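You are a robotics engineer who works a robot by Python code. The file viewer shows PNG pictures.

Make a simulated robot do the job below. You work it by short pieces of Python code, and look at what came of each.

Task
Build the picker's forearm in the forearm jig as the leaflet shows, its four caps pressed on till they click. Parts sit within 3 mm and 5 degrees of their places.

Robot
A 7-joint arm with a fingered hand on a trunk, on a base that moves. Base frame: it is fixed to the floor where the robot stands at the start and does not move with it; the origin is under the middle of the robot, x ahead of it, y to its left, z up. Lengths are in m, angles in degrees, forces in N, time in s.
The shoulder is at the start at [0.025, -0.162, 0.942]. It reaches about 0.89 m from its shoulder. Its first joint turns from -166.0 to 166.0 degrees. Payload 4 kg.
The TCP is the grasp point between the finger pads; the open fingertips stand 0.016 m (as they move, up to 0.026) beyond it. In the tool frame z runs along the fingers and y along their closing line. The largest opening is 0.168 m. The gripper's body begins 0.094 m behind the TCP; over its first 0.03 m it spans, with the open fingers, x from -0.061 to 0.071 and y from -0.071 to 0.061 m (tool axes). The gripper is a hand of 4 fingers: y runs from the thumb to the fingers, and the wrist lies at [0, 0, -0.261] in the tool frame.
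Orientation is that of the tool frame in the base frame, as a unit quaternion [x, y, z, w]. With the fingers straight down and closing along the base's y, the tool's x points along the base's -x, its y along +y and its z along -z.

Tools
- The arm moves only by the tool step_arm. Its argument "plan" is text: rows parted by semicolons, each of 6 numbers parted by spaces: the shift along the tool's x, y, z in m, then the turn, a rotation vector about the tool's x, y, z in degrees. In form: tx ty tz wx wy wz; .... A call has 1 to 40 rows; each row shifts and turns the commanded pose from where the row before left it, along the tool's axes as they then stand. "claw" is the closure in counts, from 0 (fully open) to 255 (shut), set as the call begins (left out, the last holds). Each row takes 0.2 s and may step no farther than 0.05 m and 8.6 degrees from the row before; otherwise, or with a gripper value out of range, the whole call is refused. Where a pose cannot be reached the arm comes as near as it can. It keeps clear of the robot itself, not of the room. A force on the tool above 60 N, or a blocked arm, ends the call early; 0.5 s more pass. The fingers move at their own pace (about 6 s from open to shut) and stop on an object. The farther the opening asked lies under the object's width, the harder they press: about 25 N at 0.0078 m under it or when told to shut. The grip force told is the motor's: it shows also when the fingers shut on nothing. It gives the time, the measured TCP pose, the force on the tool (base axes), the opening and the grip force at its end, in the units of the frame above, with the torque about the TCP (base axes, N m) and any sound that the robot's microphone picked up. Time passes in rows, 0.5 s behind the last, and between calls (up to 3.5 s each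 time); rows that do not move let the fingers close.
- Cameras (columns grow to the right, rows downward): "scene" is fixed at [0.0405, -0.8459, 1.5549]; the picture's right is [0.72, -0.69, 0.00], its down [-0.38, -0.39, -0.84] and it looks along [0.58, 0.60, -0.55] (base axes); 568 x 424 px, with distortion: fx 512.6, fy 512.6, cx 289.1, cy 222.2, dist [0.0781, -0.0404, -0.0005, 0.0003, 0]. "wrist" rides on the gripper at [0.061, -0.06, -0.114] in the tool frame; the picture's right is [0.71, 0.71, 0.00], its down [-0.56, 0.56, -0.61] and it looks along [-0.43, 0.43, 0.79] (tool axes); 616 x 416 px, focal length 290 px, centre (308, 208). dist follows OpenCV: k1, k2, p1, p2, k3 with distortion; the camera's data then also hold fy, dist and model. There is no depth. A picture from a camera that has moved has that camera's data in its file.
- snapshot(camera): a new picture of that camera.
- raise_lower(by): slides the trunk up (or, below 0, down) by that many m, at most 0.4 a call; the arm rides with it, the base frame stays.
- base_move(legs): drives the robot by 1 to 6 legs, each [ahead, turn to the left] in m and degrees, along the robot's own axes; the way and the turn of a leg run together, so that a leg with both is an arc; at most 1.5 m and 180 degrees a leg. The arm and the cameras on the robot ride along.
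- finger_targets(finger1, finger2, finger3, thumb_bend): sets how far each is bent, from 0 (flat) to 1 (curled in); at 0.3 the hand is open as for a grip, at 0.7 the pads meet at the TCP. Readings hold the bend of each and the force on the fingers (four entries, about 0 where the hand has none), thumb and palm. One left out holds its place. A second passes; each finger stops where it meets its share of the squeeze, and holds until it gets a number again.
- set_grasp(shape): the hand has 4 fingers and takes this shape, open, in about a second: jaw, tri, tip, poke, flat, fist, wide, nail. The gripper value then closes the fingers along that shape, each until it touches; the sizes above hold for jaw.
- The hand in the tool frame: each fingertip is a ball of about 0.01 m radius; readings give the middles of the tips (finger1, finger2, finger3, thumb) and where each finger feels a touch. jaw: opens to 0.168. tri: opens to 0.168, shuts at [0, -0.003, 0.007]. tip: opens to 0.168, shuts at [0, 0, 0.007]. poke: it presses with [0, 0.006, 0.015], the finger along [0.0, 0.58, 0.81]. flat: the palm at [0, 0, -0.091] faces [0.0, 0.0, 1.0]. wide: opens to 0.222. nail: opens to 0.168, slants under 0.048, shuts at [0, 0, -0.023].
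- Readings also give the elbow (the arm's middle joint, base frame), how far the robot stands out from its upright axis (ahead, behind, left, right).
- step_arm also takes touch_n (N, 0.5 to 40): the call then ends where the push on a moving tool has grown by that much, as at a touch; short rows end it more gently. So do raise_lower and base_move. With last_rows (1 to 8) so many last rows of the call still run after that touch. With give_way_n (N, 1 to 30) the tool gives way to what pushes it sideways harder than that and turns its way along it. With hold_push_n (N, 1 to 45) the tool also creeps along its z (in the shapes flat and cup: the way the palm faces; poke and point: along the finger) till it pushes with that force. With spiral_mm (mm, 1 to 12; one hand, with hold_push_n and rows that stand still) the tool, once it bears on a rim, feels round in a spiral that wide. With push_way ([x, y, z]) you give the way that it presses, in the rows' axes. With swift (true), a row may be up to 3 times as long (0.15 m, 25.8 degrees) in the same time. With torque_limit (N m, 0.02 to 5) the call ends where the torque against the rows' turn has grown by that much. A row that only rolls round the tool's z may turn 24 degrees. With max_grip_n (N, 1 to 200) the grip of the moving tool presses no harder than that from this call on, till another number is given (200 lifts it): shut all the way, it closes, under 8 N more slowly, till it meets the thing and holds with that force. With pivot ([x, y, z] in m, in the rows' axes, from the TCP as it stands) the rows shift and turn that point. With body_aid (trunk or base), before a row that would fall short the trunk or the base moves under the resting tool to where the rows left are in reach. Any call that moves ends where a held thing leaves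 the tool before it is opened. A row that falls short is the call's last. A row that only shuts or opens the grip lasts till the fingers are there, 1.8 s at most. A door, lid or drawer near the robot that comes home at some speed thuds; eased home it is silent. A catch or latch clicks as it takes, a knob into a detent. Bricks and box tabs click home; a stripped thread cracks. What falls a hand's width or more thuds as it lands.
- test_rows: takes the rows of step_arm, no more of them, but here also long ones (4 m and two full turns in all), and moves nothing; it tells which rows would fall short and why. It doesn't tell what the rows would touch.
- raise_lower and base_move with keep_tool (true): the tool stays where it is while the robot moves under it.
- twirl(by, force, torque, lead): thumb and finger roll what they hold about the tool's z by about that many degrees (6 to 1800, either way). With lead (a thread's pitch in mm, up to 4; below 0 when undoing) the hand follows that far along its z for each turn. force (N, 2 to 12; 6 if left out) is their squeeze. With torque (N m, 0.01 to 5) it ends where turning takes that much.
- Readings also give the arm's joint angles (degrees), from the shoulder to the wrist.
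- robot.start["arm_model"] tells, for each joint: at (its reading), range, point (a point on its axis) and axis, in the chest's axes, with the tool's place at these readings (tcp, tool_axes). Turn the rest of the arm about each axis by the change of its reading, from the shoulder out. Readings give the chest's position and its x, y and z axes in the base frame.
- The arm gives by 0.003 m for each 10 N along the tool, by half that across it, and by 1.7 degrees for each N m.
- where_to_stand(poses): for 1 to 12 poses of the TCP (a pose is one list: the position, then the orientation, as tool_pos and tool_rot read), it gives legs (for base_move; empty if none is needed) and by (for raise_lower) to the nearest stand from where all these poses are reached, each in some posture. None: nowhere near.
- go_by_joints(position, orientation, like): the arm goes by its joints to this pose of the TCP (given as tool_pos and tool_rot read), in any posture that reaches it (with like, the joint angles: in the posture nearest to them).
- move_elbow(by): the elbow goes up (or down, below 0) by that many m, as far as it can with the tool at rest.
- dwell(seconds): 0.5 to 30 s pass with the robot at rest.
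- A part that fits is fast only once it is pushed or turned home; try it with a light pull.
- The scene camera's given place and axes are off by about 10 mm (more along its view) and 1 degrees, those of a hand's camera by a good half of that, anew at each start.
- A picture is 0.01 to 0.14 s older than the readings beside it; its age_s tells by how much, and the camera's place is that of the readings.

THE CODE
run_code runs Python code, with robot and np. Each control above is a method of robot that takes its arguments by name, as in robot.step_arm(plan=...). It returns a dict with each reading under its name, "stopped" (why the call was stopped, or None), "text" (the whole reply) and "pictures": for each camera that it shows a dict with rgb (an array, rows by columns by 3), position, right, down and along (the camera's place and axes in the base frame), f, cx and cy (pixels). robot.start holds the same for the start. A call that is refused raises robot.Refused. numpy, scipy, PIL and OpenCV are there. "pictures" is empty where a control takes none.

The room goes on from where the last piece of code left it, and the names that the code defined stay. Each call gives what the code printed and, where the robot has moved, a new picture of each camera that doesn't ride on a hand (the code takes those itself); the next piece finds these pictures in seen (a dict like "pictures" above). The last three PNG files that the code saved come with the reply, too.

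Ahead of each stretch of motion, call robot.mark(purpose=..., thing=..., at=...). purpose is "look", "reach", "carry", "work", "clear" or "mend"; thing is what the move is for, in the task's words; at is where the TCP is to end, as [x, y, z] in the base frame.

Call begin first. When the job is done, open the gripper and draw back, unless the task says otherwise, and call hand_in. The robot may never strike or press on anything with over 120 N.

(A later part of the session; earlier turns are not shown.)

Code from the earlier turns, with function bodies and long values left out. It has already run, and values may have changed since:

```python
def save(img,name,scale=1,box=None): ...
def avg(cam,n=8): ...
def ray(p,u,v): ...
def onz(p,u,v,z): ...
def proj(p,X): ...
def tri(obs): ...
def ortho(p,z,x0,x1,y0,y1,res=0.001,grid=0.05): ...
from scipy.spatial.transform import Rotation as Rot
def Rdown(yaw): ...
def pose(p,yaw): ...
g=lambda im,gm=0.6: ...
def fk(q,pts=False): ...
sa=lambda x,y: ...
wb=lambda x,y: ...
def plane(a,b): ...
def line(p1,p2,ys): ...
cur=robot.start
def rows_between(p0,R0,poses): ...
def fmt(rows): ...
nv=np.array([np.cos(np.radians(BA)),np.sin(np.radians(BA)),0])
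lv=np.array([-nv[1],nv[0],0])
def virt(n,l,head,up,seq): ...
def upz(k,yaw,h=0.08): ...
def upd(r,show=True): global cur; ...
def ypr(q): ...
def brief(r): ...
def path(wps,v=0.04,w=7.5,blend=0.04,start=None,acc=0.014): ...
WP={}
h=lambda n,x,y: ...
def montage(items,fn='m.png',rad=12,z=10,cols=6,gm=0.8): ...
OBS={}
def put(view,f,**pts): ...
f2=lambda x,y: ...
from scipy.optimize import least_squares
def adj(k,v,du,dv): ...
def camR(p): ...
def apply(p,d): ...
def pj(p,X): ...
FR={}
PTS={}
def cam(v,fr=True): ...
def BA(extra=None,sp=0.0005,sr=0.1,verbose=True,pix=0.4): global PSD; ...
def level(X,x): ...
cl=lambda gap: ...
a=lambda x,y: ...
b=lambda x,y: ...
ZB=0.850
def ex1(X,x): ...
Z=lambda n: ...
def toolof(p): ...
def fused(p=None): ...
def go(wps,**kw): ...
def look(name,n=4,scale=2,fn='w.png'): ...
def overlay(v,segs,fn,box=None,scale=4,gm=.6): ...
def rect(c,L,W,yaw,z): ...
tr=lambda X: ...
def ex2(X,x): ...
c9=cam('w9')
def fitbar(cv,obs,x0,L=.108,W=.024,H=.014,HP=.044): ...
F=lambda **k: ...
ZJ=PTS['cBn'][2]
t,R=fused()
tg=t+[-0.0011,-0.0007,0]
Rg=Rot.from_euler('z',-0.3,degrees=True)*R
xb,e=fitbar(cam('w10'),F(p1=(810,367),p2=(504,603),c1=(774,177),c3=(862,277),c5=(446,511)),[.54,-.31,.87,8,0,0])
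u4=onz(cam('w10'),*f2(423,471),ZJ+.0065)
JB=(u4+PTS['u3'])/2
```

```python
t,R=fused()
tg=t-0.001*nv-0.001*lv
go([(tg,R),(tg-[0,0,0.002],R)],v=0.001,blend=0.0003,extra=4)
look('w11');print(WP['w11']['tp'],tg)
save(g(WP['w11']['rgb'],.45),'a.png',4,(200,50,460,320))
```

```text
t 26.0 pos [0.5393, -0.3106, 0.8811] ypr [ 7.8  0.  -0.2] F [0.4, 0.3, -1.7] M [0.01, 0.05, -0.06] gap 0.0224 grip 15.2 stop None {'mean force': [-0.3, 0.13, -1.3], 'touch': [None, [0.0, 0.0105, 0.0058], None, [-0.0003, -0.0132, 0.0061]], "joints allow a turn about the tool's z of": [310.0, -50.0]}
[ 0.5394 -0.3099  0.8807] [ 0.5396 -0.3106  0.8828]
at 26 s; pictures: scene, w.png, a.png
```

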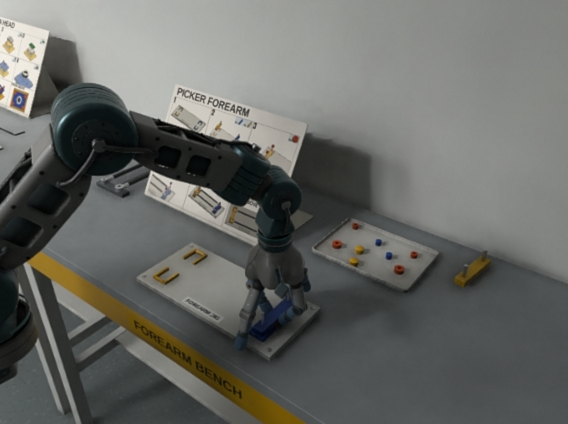

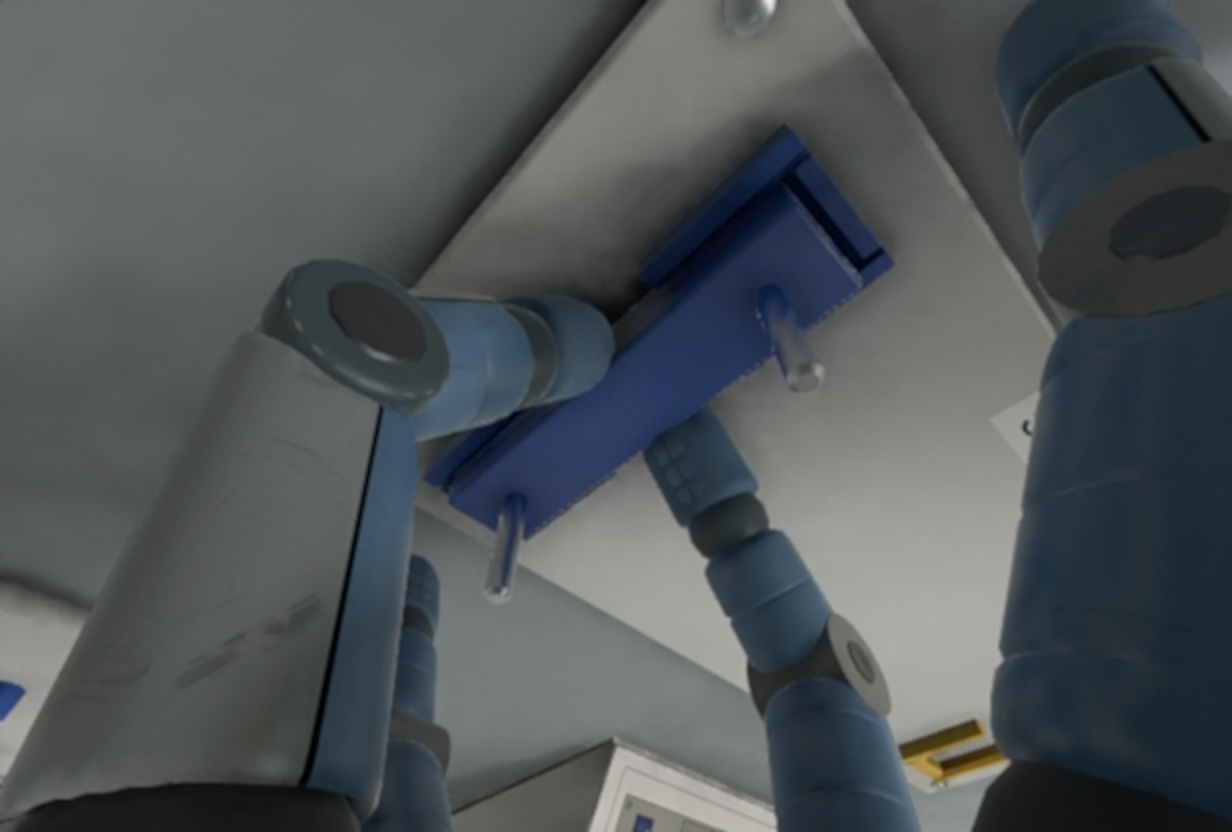

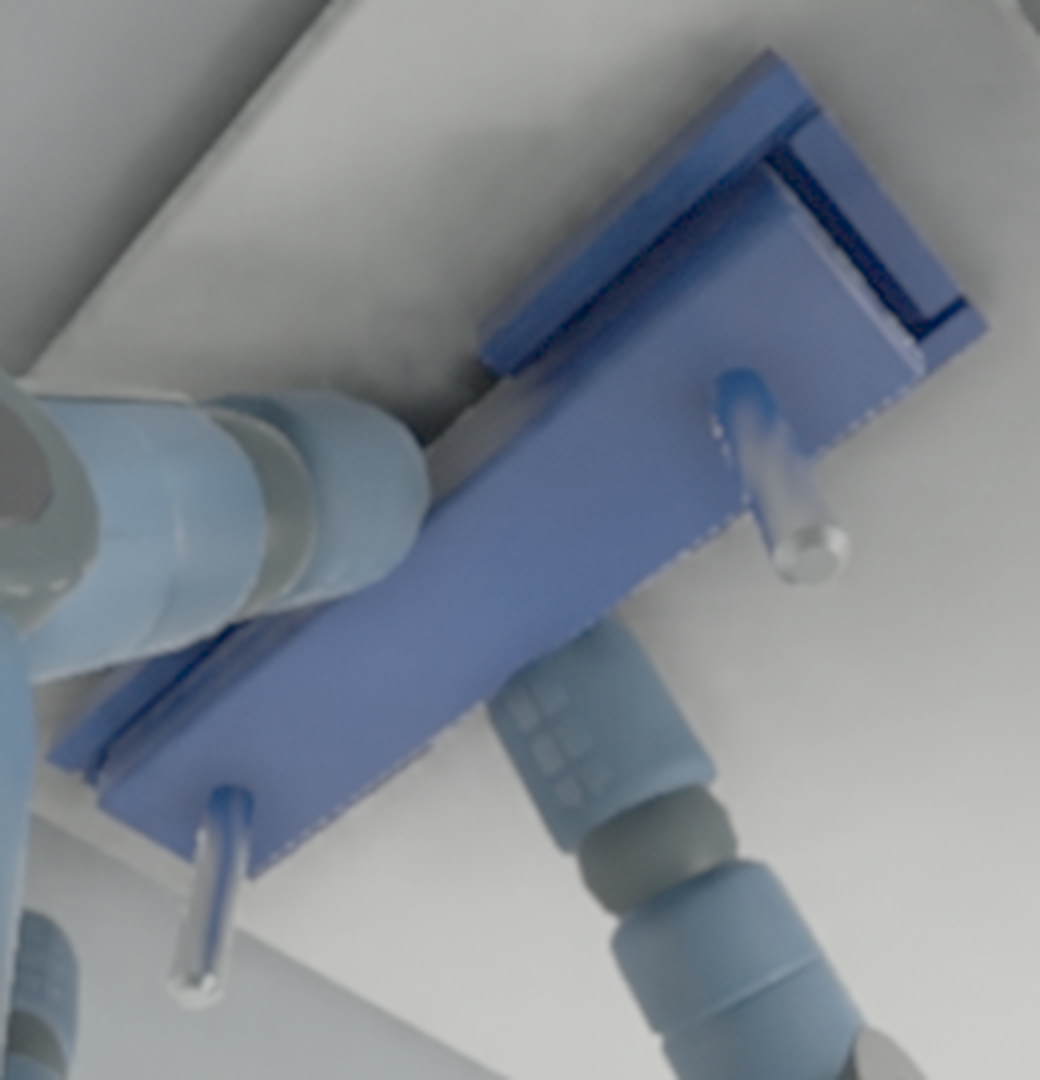

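```python
t,R=fused()
go([(t-[0,0,0.004],R)],v=0.001,touch_n=5)
look('w12',fn='a.png');print(WP['w12']['tp'])
if WP['w12']['tp'][2]<0.8805:
    robot.mark(purpose='clear',thing='blue bar',at=[t[0],t[1],0.945])
    upd(robot.step_arm(plan=Z(2),claw=cl(0.048)))
    look('w13',fn='b.png');print(cur['bend'])
    t,R=fused()
    go([([t[0],t[1],0.945],R)],v=0.025,acc=0.01)
    look('w14')
```

```text
t 27.5 pos [0.5401, -0.3105, 0.8793] ypr [ 7.8  0.  -0.2] F [-0.8, -0.4, -0.1] M [-0.03, 0.02, 0.02] gap 0.0224 grip 15.2 stop stopped in row 5: the force on the tool changed by as much as was asked; the commanded pose now lies on the row's line, as far along as the tool got {'touch': [None, [0.0001, 0.0115, 0.0054], None, [-0.0002, -0.0123, 0.0064]], "joints allow a turn about the tool's z of": [310.0, -50.0], 'stopped in row 5': "the force on the tool changed by as much as was asked; the commanded pose now lies on the row's line, as far along as the tool got"}
[ 0.5398 -0.3099  0.8796]
t 29.2 pos [0.5402, -0.3107, 0.8794] ypr [ 7.8  0.  -0.2] F [0.1, -0.6, 1.4] M [-0.01, 0.0, -0.01] gap 0.0475 grip 0.1 stop None {'mean force': [0.32, 0.08, 0.24], 'touch': [None, None, None, [0.0, -0.0352, 0.0171]], "joints allow a turn about the tool's z of": [310.0, -50.0]}
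[0.05, 0.59, 0.05, 0.59]
t 30.5 pos [0.5403, -0.3102, 0.9459] ypr [ 7.8  0.  -0.2] F [0.0, 0.6, 0.2] M [-0.01, 0.02, -0.03] gap 0.0473 grip 0.0 stop None {"joints allow a turn about the tool's z of": [310.0, -50.0]}
at 31 s; pictures: scene, a.png, b.png, w.png
```

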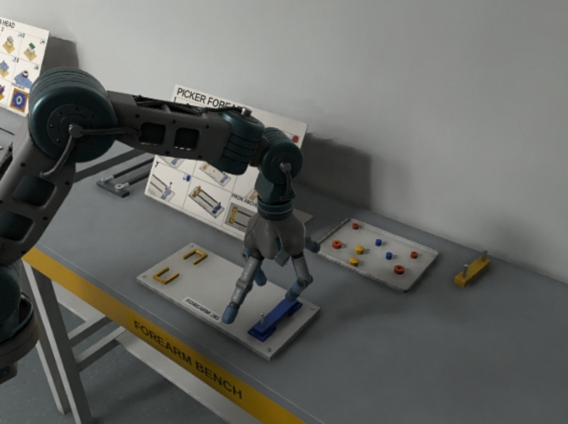

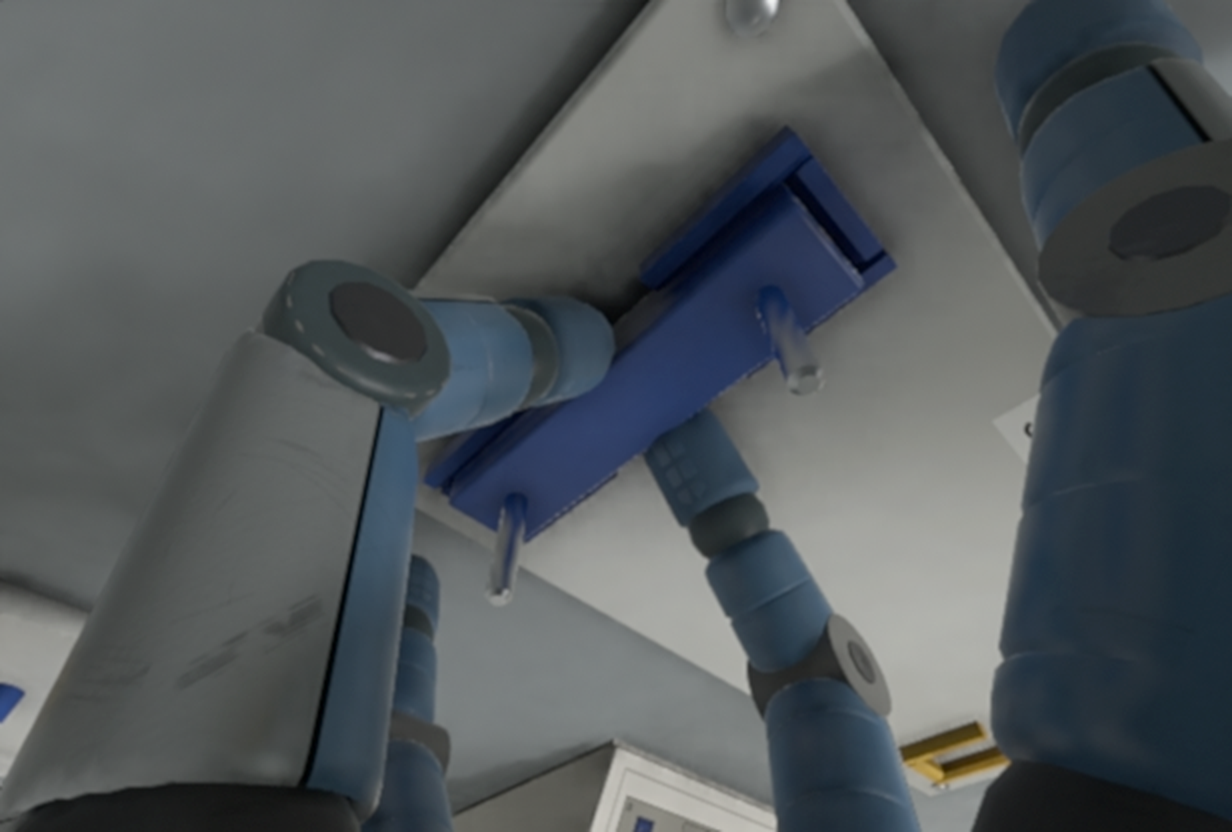

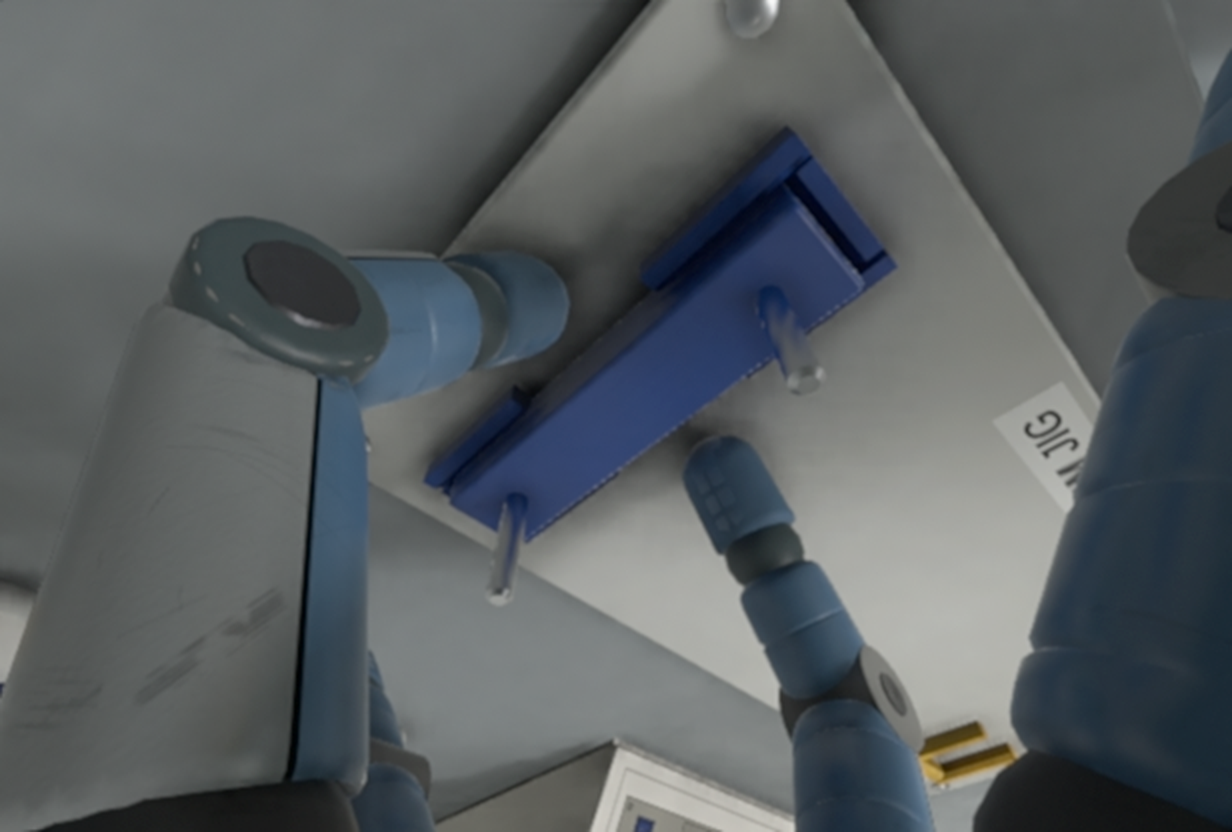

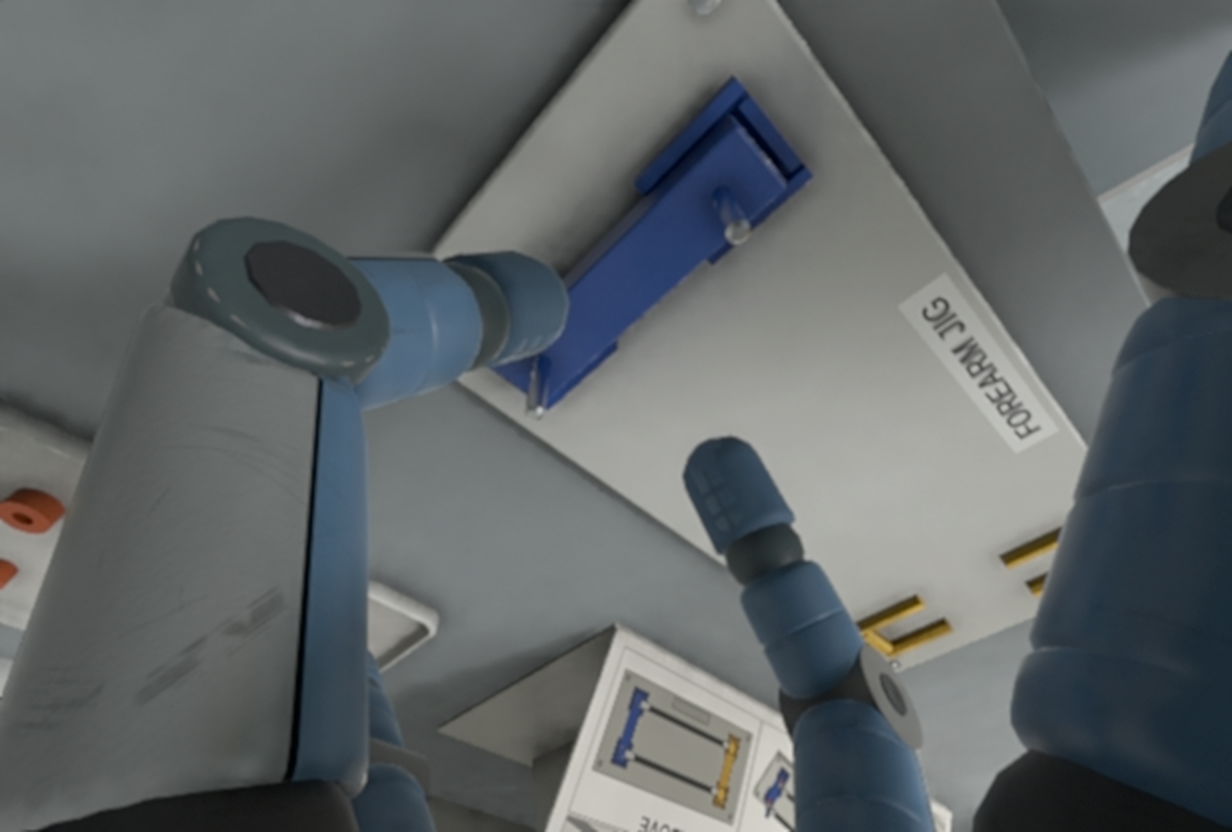

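```python
put('w13',f2,u1=(789,125),u2=(638,270),u3=(898,267),lab1=(991,421),lab2=(1061,380),sYf=(941,786),sBn=(751,8),Bn=(805,380),Bf=(500,596))
put('w14',f2,u1=(734,75),u2=(634,184),u3=(814,176),lab1=(897,306),lab2=(944,272),lab3=(1016,453),lab4=(1059,430),sYf=(895,665),Bn=(737,233),Bf=(537,411))
put('w2',f2,lab2=(838,251),lab3=(1094,204),lab4=(1099,160))
def ex3(X,x):
    r=ex2(X,x)
    for k in ['lab2','lab3','lab4']: r.append((X[k][2]-X['lab1'][2])/.0002)
    r.append((X['Bn'][2]-X['Bf'][2])/.0002);r.append((X['Bn'][2]-X['cBn'][2]-X['bq1'][2]+X['bc1'][2])/.0003)
    return r
BA(ex3)
nl=lambda p:np.array([p@nv,p@lv,p[2]])
for k in ['Bn','Bf','cBn','cYf','yp1','yp2','s1','s2','L1','L2','b1','b2','y1']:print(k,PTS[k],nl(PTS[k]))
S=cam('S')
print('edge',nl(onz(S,*sa(650,525)[1:],ZB)),nl(onz(S,*sa(1290,930)[1:],ZB)),nl(onz(cam('w3'),100,90,ZB)))
print('wall',nl(onz(S,300+1000/7,200+265/7,ZB)),nl(onz(S,566,284,ZB)),nl(onz(cam('w2'),330,398,ZB)))
print('foot',nl(onz(cam('w6'),*f2(466,110),0)),nl(onz(cam('w6'),*f2(455,85),0)))
def ortho2(p,*a):
    im=ortho(p,*a);return g(im)
save(np.hstack([ortho2(cam(v),0,-0.6,1.0,-1.8,0,0.003,0.2) for v in('w2','w6')]),'a.png')
```

```text
S rms 0.25 {} 
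w0 rms 0.30 {} [ 0.06 -0.09 -0.31  0.02  0.03  0.02]
w1 rms 0.28 {} [-0.16  0.23 -0.01 -0.01 -0.05 -0.06]
w10 rms 0.23 {} [ 0.2  -0.1   0.21 -0.02  0.04 -0.01]
w13 rms 0.25 {} [-0.31 -0.06  0.25 -0.01  0.06  0.03]
w14 rms 0.25 {} [-0.09 -0.1  -0.9   0.   -0.04  0.07]
w2 rms 0.23 {} [ 0.1  -0.36  0.65  0.07 -0.05  0.02]
w3 rms 0.34 {} [-0.08 -0.07 -0.07 -0.06  0.01 -0.02]
w4 rms 0.18 {} [ 0.44  0.2  -0.14 -0.06  0.05 -0.04]
w5 rms 0.12 {} [-0.23  0.16  0.37  0.01 -0.03  0.06]
w6 rms 0.13 {} [-0.07 -0.57 -0.19  0.04  0.01 -0.03]
w8 rms 0.27 {} [-0.17  0.35  0.13 -0.01 -0.02 -0.05]
w9 rms 0.26 {} [ 0.3   0.33 -0.03  0.03 -0.01  0.03]
wrist [-3.2525 -2.4157 11.1611] [-0.1169 -0.0092  0.1621] sd [0.5888 0.8161 0.9183] [0.0932 0.0903 0.1193]
scene [ -5.3053 -10.0421   8.9769] [-0.1193  0.9975 -0.2799]
Bn [ 0.5012 -0.3167  0.9063] [ 0.4489 -0.3873  0.9063]
Bf [ 0.5793 -0.3053  0.9064] [ 0.5278 -0.3876  0.9064]
cBn [ 0.4682 -0.3707  0.8617] [ 0.4083 -0.4358  0.8617]
cYf [0.5732 0.0082 0.8617] [ 0.5682 -0.0766  0.8617]
yp1 [ 0.9103 -0.4933  0.896 ] [ 0.8274 -0.6225  0.896 ]
yp2 [ 0.9899 -0.4943  0.8961] [ 0.9059 -0.6352  0.8961]
s1 [ 0.9032 -0.2097  0.8602] [ 0.8623 -0.3409  0.8602]
s2 [ 0.9077 -0.3748  0.8602] [ 0.8424 -0.5049  0.8602]
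L1 [ 0.8122 -0.2283  0.8598] [ 0.7695 -0.3459  0.8598]
L2 [ 0.8395 -0.3828  0.8597] [ 0.7737 -0.5026  0.8597]
b1 [ 0.8882 -0.2905  0.8609] [ 0.8355 -0.4185  0.8609]
b2 [ 0.8635 -0.3381  0.8609] [ 0.8041 -0.462   0.8609]
y1 [ 0.8325 -0.2796  0.8606] [ 0.782  -0.3996  0.8606]
edge [ 0.3614 -0.2085  0.85  ] [ 0.3637 -0.5766  0.85  ] [ 0.3639 -0.6342  0.85  ]
wall [ 0.9602 -0.5268  0.85  ] [ 0.9576 -0.7976  0.85  ] [ 0.9876 -0.5817  0.85  ]
foot [ 0.4186 -0.859   0.    ] [ 0.384 -0.858  0.   ]
at 31 s; pictures: a.png
```

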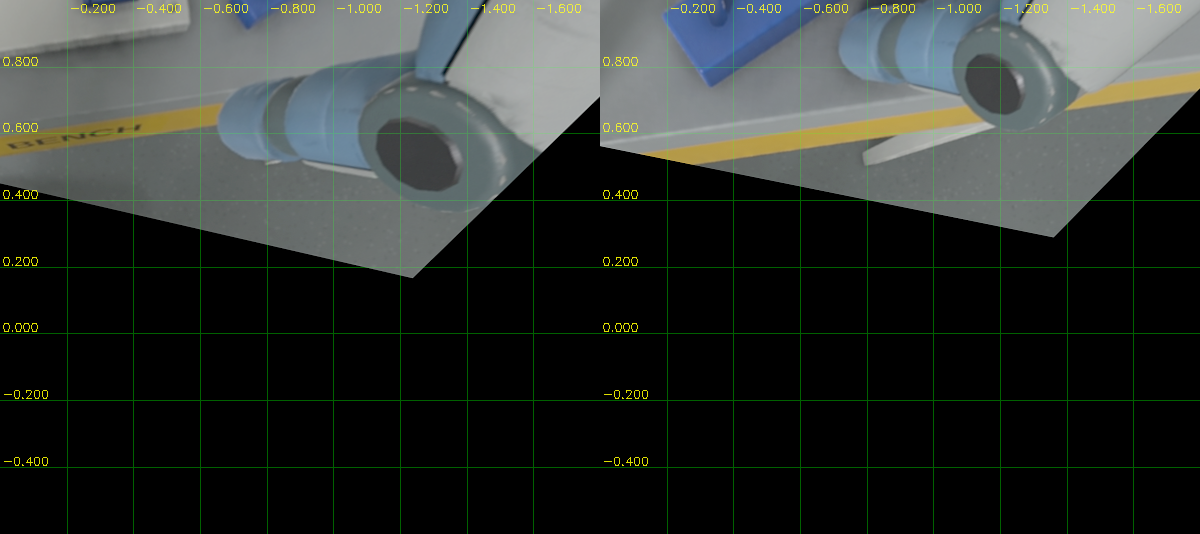

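```python
cA=0.158*nv-0.51*lv;hd=np.degrees(np.arctan2(cA[1],cA[0]));print(cA,hd)
print(virt(0.158,-0.51,-5,0,[([0.61,-0.36,0.99],4),([0.95,-0.494,0.94],0),([0.95,-0.494,0.87],0),([0.5,-0.05,0.93],8),([0.5,-0.05,0.88],8),([0.903,-0.21,0.87],-40),([0.501,-0.317,0.93],-40),([0.501,-0.317,0.89],-40)]))
robot.mark(purpose='reach',thing='yellow bar',at=[0.95,-0.494,0.869])
go([([0.61,-0.36,0.99],Rdown(0))])
look('w15',fn='a.png')
upd(robot.base_move(legs=[[0,hd],[float(np.linalg.norm(cA)),0],[0,-5-hd]],keep_tool=True))
print(cur['text']);look('a0')
```

```text
[ 0.2316 -0.481   0.    ] -64.28681386770818
every row is in reach
fingertips at the last pose, as now bent (base frame): [[0.152, 0.257, 0.901], [0.272, 0.213, 0.883], [0.355, 0.115, 0.901], [0.234, 0.159, 0.882]]
t 32.0 pos [0.6074, -0.3614, 0.99] ypr [-0.1  0.   0.1] F [0.8, 0.2, -0.2] M [0.01, 0.03, 0.02] gap 0.0473 grip 0.1 stop None {"joints allow a turn about the tool's z of": [300.0, -100.0]}
t 60.9 pos [0.6107, -0.3703, 0.9893] ypr [-1.3  0.   0.1] F [-0.8, -0.7, 0.4] M [0.02, -0.04, -0.03] gap 0.0473 grip 0.1 stop None {}
t: 60.9
tool_pos: [0.6107, -0.3703, 0.9893]
tool_rot: [0.011, 1.0, 0.001, 0.0]
ft_force: [-0.8, -0.7, 0.4]
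moment: [0.02, -0.04, -0.03]
finger_gap: 0.0473
grip_force: 0.1
shape: tip
bend: [0.05, 0.59, 0.05, 0.59]
finger forces: [0.0, 0.0, 0.0, 0.0, 0.1, 0.0]
fingertips: [[0.1234, -0.0001, -0.0117], [0.0, 0.0328, 0.0065], [-0.124, 0.0003, -0.0122], [0.0001, -0.0326, 0.007]]
joint angles: [49.6, -105.6, 10.8, 107.3, -0.2, 61.8, -40.1]
elbow: [0.4309, -0.5742, 1.3557]
trunk travel left (down, up): [-0.587, 0.003]
robot x, y, heading: [0.2251, -0.4906, -7.8]
stands out: [0.503, 0.258, 0.267, 0.267]
chest position: [0.2267, -0.4884, 1.1024]
chest axes: [[0.9912, -0.1322, 0.0], [0.1322, 0.9912, 0.0], [0.0, 0.0, 1.0]]
at 61 s; pictures: scene, a.png, w.png
```

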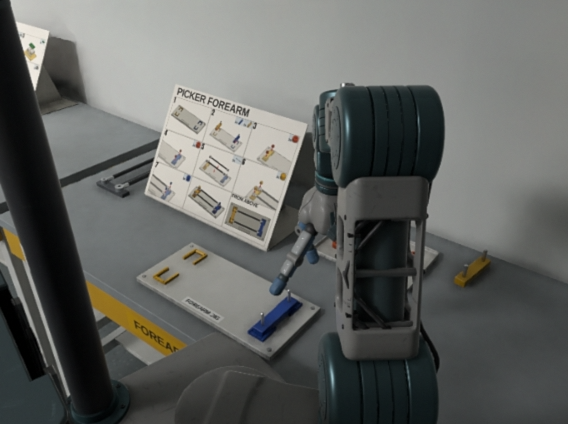

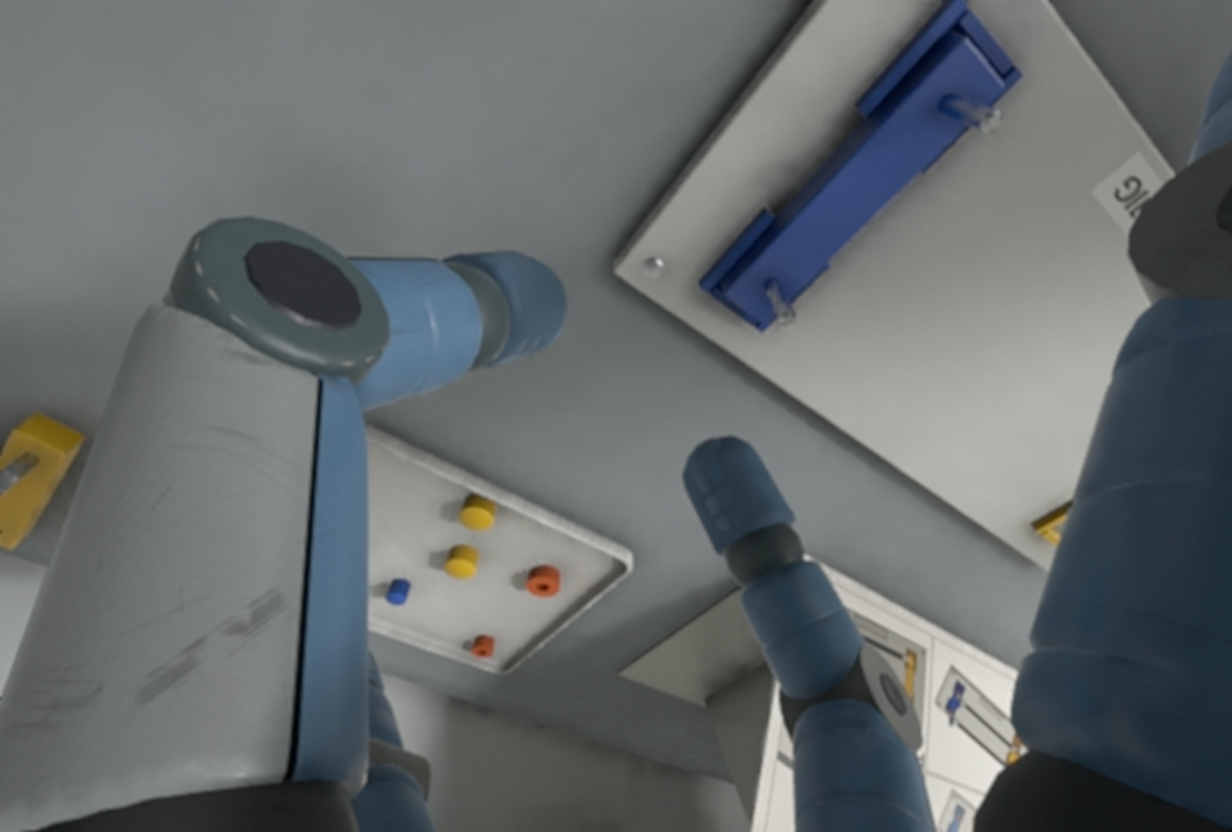

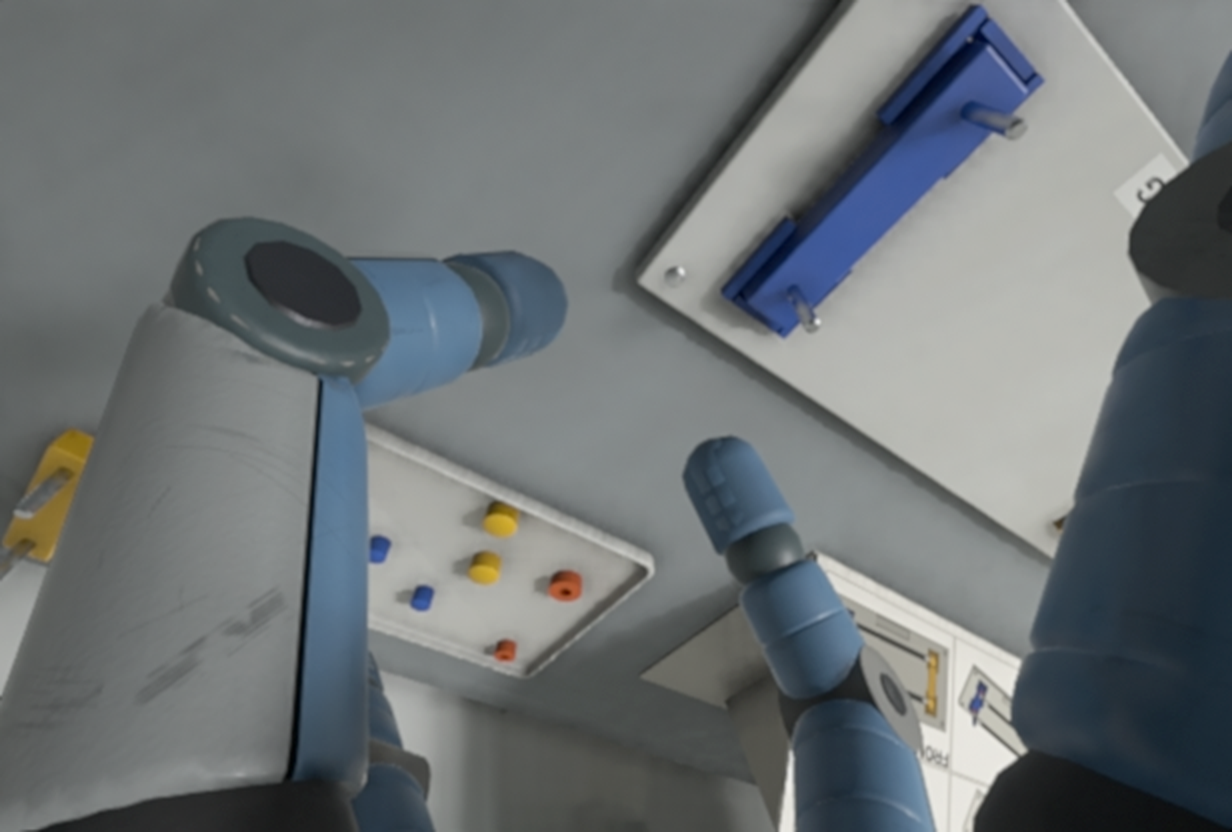

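```python
put('w15',f2,u3=(1023,74),u2=(855,108),lab1=(1091,191),lab2=(1139,151),sBf=(654,266),cBf=(614,272),Bn=(990,121),Bf=(786,317),L1=(543.5,581),s1=(483,646),y1=(462,562),y2=(478,513),b1=(399,592),lf0=(620,676))
put('a0',f2,u3=(1046,80),u2=(876,116),lab1=(1114,193),lab2=(1161,154),sBf=(676,275),cBf=(637,281),Bn=(1015,128),Bf=(812,324),L1=(565.5,586),s1=(505.5,651),y1=(485,568),y2=(501,520),b1=(422,598),lf0=(641,679))
put('S',lambda x,y:(300+x/7-.5,200+y/7-.5),y2=(378,434),lf0=(98,116))
BA(ex3)
for k in ['Bn','Bf','s1','s2','L1','L2','b1','b2','y1','y2','lf0']:print(k,PTS[k],nl(PTS[k]))
print('wall',nl(onz(cam('a0'),*f2(390,674),ZB)),nl(onz(cam('a0'),*f2(620,748),ZB)),nl(onz(cam('w15'),*f2(20,559),ZB)))
S=cam('S');print('leaflet bottom',nl(onz(S,267,250.5,ZB)),nl(onz(S,143.7,194,ZB)))
l0=nl(onz(S,267,250.5,ZB))[1];o,r=ray(S,307,123.3);print('top',nl(o+r*(l0-o@lv)/(r@lv)))
# thumb's middle joint in the tool frame
p=cam('w2',False);Rt=Rot.from_quat(p['tq']).inv();o,r=ray(p,*f2(155,230));o=Rt.apply(o-p['tp']);r=Rt.apply(r);print('hub',o+r*(0.011-o[0])/r[0])
p=cam('w3',False);Rt=Rot.from_quat(p['tq']).inv();o,r=ray(p,*f2(298,282));o=Rt.apply(o-p['tp']);r=Rt.apply(r);print('hub',o+r*(0.011-o[0])/r[0])
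```

```text
S rms 0.23 {} 
a0 rms 0.25 {} [ 0.03  0.3   0.24 -0.01 -0.01 -0.13]
w0 rms 0.31 {} [ 0.08 -0.13 -0.29  0.04  0.03  0.02]
w1 rms 0.28 {} [-0.13  0.27  0.05  0.01 -0.05 -0.03]
w10 rms 0.20 {} [ 0.14 -0.17  0.2  -0.03  0.04 -0.01]
w13 rms 0.30 {} [-0.51 -0.25  0.29 -0.02  0.08  0.1 ]
w14 rms 0.28 {} [-0.15 -0.07 -1.12  0.01 -0.06  0.08]
w15 rms 0.27 {} [ 0.45  0.11 -0.1  -0.05  0.01 -0.03]
w2 rms 0.23 {} [ 0.14 -0.3   0.6   0.1  -0.05  0.05]
w3 rms 0.39 {} [-0.11 -0.09 -0.13 -0.05  0.01 -0.03]
w4 rms 0.18 {} [ 0.4   0.15 -0.15 -0.06  0.05 -0.05]
w5 rms 0.13 {} [-0.26  0.15  0.35  0.01 -0.03  0.06]
w6 rms 0.12 {} [-0.12 -0.57 -0.19  0.03  0.01 -0.02]
w8 rms 0.28 {} [-0.22  0.27  0.12 -0.01 -0.02 -0.05]
w9 rms 0.22 {} [ 0.24  0.25 -0.05  0.02 -0.01  0.03]
wrist [-3.0804 -2.9399 11.8168] [-0.1506 -0.0524  0.1486] sd [0.5255 0.7339 0.8213] [0.0791 0.0807 0.0927]
scene [-5.4839 -9.7108  9.5954] [-0.1381  1.0163 -0.2645]
Bn [ 0.5013 -0.3164  0.9048] [ 0.449  -0.387   0.9048]
Bf [ 0.5802 -0.3049  0.9047] [ 0.5288 -0.3873  0.9047]
s1 [ 0.9032 -0.2101  0.8595] [ 0.8622 -0.3413  0.8595]
s2 [ 0.9076 -0.3751  0.8594] [ 0.8422 -0.5051  0.8594]
L1 [ 0.8125 -0.2288  0.8589] [ 0.7697 -0.3464  0.8589]
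L2 [ 0.8395 -0.383   0.8589] [ 0.7737 -0.5029  0.8589]
b1 [ 0.8877 -0.2908  0.8602] [ 0.8349 -0.4188  0.8602]
b2 [ 0.8633 -0.3384  0.8602] [ 0.8038 -0.4623  0.8602]
y1 [ 0.8321 -0.2796  0.8601] [ 0.7817 -0.3995  0.8601]
y2 [ 0.7876 -0.2996  0.8609] [ 0.7347 -0.4127  0.8609]
lf0 [ 0.8531 -0.1176  0.8668] [ 0.8264 -0.2424  0.8668]
wall [ 0.9622 -0.3945  0.85  ] [ 0.9683 -0.1615  0.85  ] [ 0.9616 -0.6295  0.85  ]
leaflet bottom [ 0.6603 -0.2267  0.85  ] [0.656  0.1957 0.85  ]
top [ 0.8057 -0.2267  1.1146]
hub [ 0.011  -0.0754 -0.0493]
hub [ 0.011  -0.0639 -0.0406]
at 61 s; pictures: none, as the robot has not moved
```

```python
p1,p2=PTS['yp1'],PTS['yp2'];c=(p1+p2)/2;yaw=np.degrees(np.arctan2(*(p2-p1)[1::-1]));print(c,yaw)
robot.mark(purpose='reach',thing='yellow bar',at=[c[0]-.003,c[1],0.869])
upd(robot.finger_targets(finger3=0.40));print(cur['bend'],cur['fingertips'])
go([([c[0]-0.015,c[1],0.932],Rdown(yaw))])
look('a1');print(cur['joint angles'])
```

```text
[ 0.9498 -0.4941  0.8954] -0.7276864814696892
t 62.2 pos [0.6107, -0.3707, 0.9893] ypr [-1.4  0.   0.1] F [-0.4, -0.1, 0.4] M [0.01, -0.01, 0.02] gap 0.1146 grip 0.0 stop None {'mean force': [-0.1, -0.11, 0.12]}
[0.05, 0.59, 0.19, 0.59] [[0.1234, -0.0001, -0.0117], [0.0, 0.0328, 0.0065], [-0.1075, 0.0004, 0.0003], [0.0001, -0.0326, 0.007]]
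t 64.9 pos [0.9354, -0.4948, 0.9306] ypr [-0.8  0.2 -0.1] F [-0.2, 0.7, 0.8] M [0.01, -0.02, 0.05] gap 0.1146 grip 0.0 stop None {"joints allow a turn about the tool's z of": [260.0, -90.0]}
[24.9, -42.7, 53.4, 51.4, 0.1, 75.4, -79.2]
at 65 s; pictures: scene, w.png
```

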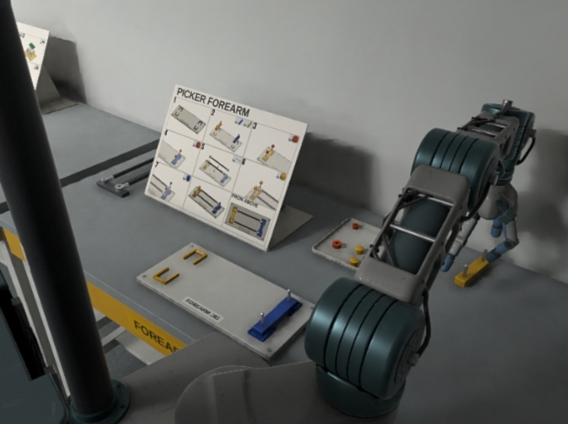

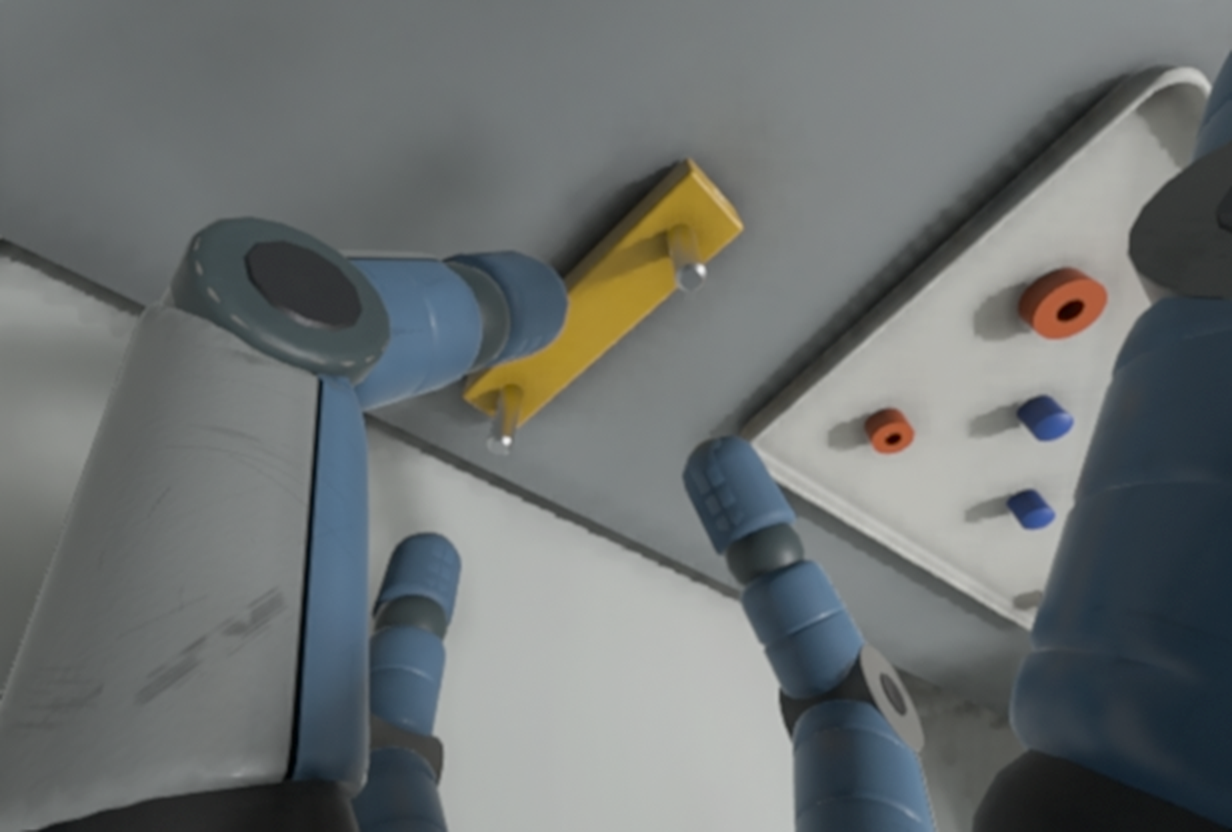

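```python
print(cur['bend'],cur['fingertips'],cur['finger forces'])
put('a1',f2,yp1=(691,276),yp2=(500,443),L2=(1063,303),s2=(890,431),b2=(1045,418),b1=(1031,509))
BA(ex3)
for k in ['yp1','yp2','s2','L2','b1','b2']:print(k,PTS[k],nl(PTS[k]))
p1,p2=PTS['yp1'],PTS['yp2'];c=(p1+p2)/2;yaw=np.degrees(np.arctan2(*(p2-p1)[1::-1]));print(c,yaw)
print('edge',nl(onz(cam('a1'),*f2(550,500),ZB)),nl(onz(cam('a1'),*f2(550,510),ZB)))
overlay('a1',[(rect(c,.108,.024,yaw,ZB),(0,255,0)),(rect(c,.108,.024,yaw,ZB+.014),(255,0,0))],'a.png',(210,60,400,240),5)
save(g(WP['a1']['rgb'],.7),'b.png',7,(410,120,570,280))
```

```text
[0.05, 0.59, 0.34, 0.59] [[0.1234, -0.0001, -0.0117], [0.0, 0.0328, 0.0065], [-0.0868, 0.0002, 0.0069], [0.0001, -0.0326, 0.007]] [0.1, 0.1, 0.1, 0.0, 0.0, 0.1]
S rms 0.25 {} 
a0 rms 0.25 {} [-0.09  0.2   0.14  0.   -0.03 -0.12]
a1 rms 0.09 {} [ 0.38  0.58 -0.04 -0.09  0.06  0.02]
w0 rms 0.30 {} [ 0.2  -0.05 -0.24  0.02  0.07  0.01]
w1 rms 0.30 {} [ 0.03  0.45  0.1   0.   -0.   -0.04]
w10 rms 0.21 {} [ 0.09 -0.24  0.21 -0.02  0.04 -0.01]
w13 rms 0.30 {} [-0.55 -0.33  0.29 -0.01  0.08  0.1 ]
w14 rms 0.28 {} [-0.2  -0.08 -1.12  0.01 -0.07  0.08]
w15 rms 0.28 {} [ 0.33  0.03 -0.19 -0.04 -0.02 -0.02]
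w2 rms 0.23 {} [ 0.26 -0.24  0.63  0.1  -0.05  0.05]
w3 rms 0.39 {} [-0.2  -0.15 -0.15 -0.03 -0.01 -0.02]
w4 rms 0.18 {} [ 0.39  0.15 -0.1  -0.03  0.02 -0.05]
w5 rms 0.13 {} [-0.39 -0.01  0.36  0.02 -0.04  0.06]
w6 rms 0.11 {} [-0.24 -0.78 -0.16  0.04 -0.   -0.03]
w8 rms 0.28 {} [-0.27  0.2   0.13 -0.01 -0.03 -0.05]
w9 rms 0.22 {} [ 0.2   0.18 -0.04  0.03 -0.01  0.03]
wrist [-3.1214 -2.685  11.423 ] [-0.1179 -0.113   0.2572] sd [0.5186 0.7106 0.8062] [0.0749 0.0751 0.0796]
scene [ -7.1254 -11.9064   7.7947] [-0.239   1.1439 -0.178 ]
yp1 [ 0.9116 -0.4954  0.8946] [ 0.8284 -0.6247  0.8946]
yp2 [ 0.9909 -0.4967  0.8947] [ 0.9066 -0.6377  0.8947]
s2 [ 0.9086 -0.3761  0.8592] [ 0.843  -0.5063  0.8592]
L2 [ 0.8399 -0.3839  0.8589] [ 0.774  -0.5038  0.8589]
b1 [ 0.8886 -0.2918  0.8599] [ 0.8357 -0.4199  0.8599]
b2 [ 0.8639 -0.3394  0.8599] [ 0.8043 -0.4634  0.8599]
[ 0.9513 -0.496   0.8946] -0.9396562285599745
edge [ 0.9614 -0.5903  0.85  ] [ 0.967  -0.5869  0.85  ]
at 65 s; pictures: a.png, b.png
```

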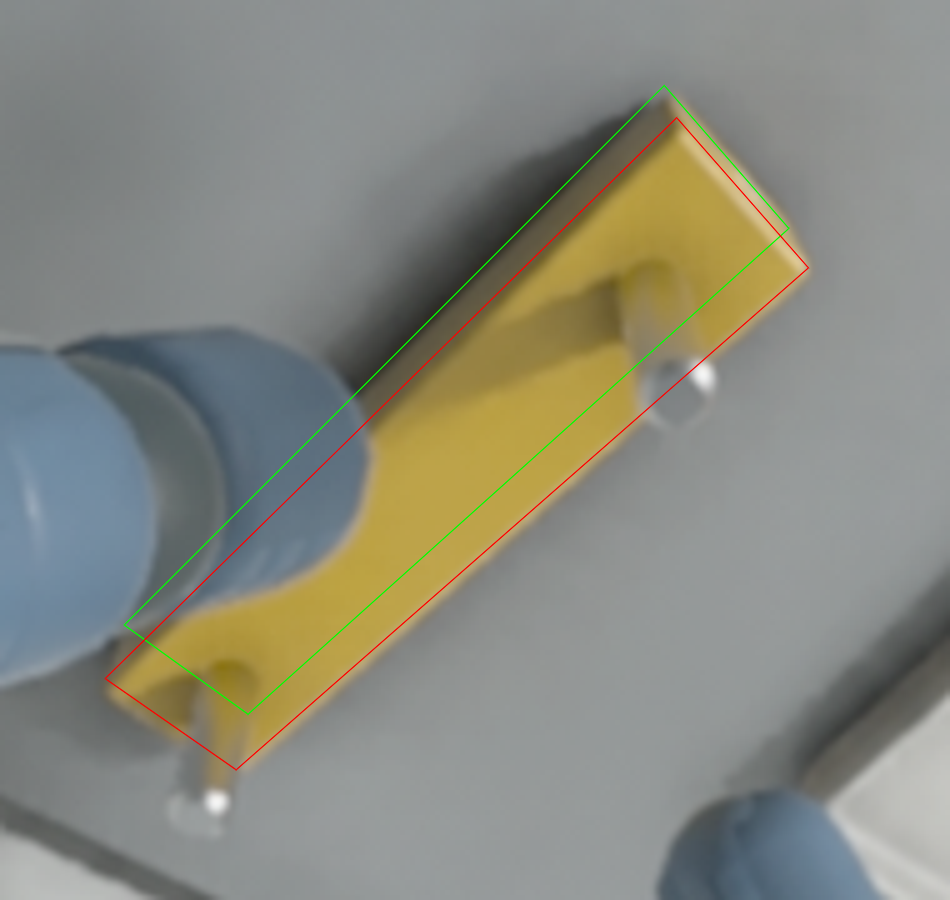

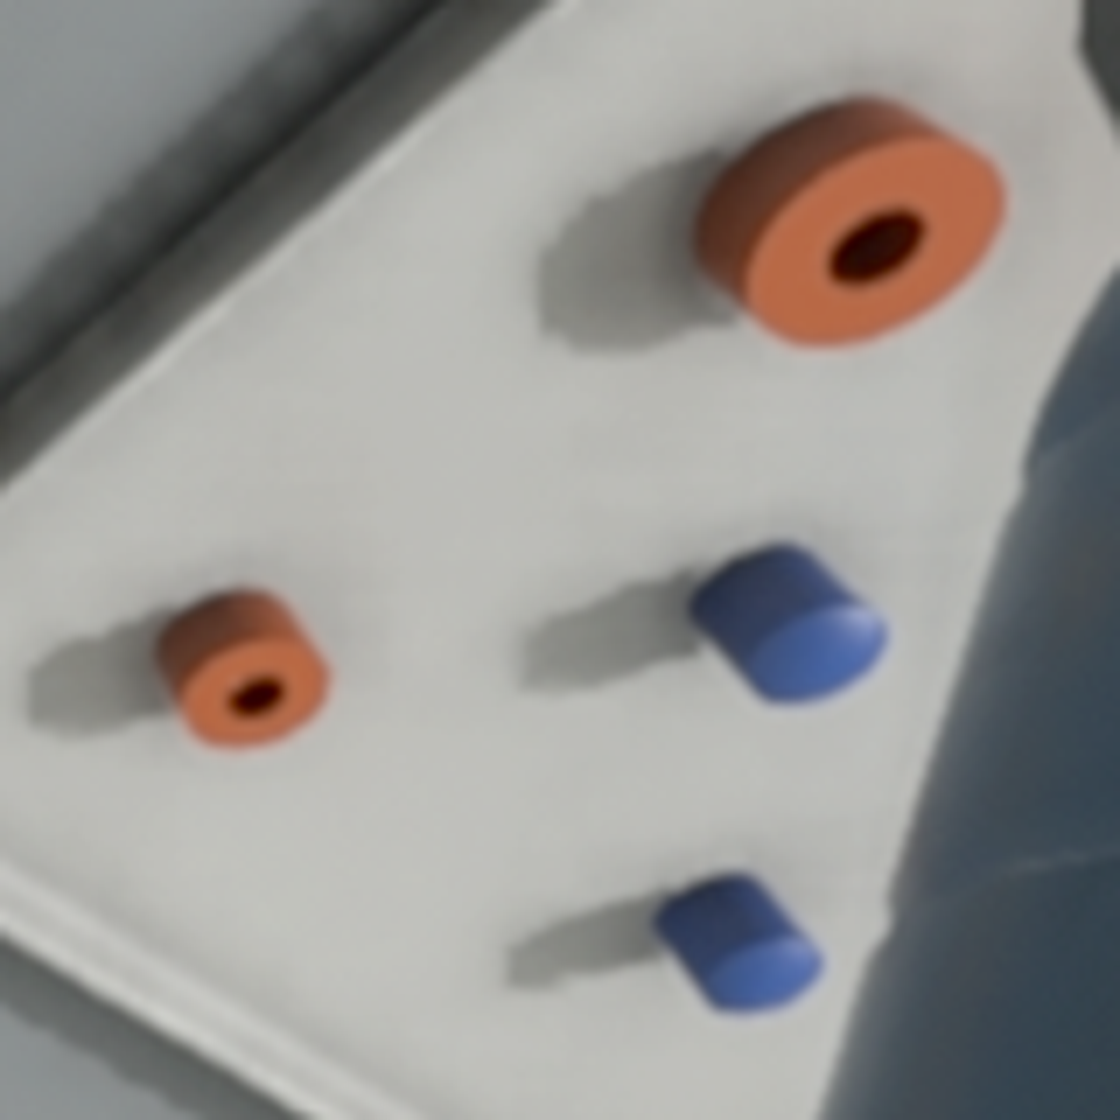

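```python
upd(robot.finger_targets(finger3=0.42));print(cur['bend'],cur['fingertips'])
```

```text
t 66.2 pos [0.9352, -0.4949, 0.9309] ypr [-0.9 -0.  -0.1] F [-0.3, 0.2, -0.7] M [-0.02, -0.01, 0.0] gap 0.1146 grip 0.0 stop None {'mean force': [-0.05, 0.11, -0.01]}
[0.05, 0.59, 0.4, 0.59] [[0.1234, -0.0001, -0.0117], [0.0, 0.0328, 0.0065], [-0.0732, -0.0006, 0.0072], [0.0001, -0.0326, 0.007]]
at 66 s; pictures: scene
```

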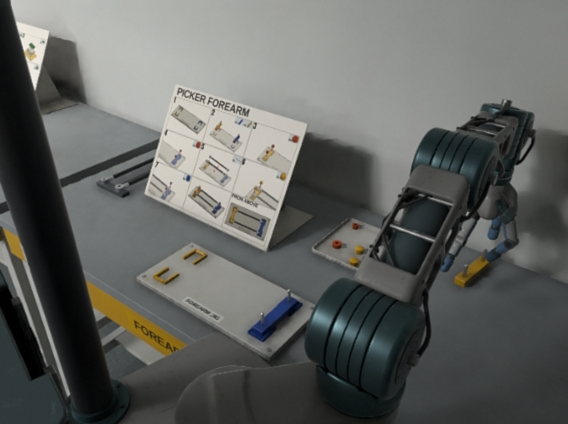

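```python
c=np.array([0.9515,-0.4953,0]);gx=c[0]-0.002
go([([gx,c[1],0.915],Rdown(yaw)),([gx,c[1],0.8688],Rdown(yaw))],v=0.005,blend=0.008,touch_n=5)
look('a2');print(WP['a2']['tp'],cur['bend'],cur['fingertips'])
```

```text
t 69.6 pos [0.9496, -0.4948, 0.8681] ypr [-0.9 -0.  -0.1] F [0.1, 0.5, 0.3] M [0.0, -0.03, -0.04] gap 0.1146 grip 0.1 stop None {"joints allow a turn about the tool's z of": [260.0, -90.0]}
[ 0.9495 -0.4948  0.8686] [0.05, 0.59, 0.42, 0.59] [[0.1234, -0.0001, -0.0117], [0.0, 0.0328, 0.0065], [-0.0688, 0.0, 0.0059], [0.0001, -0.0326, 0.007]]
at 70 s; pictures: scene, w.png
```

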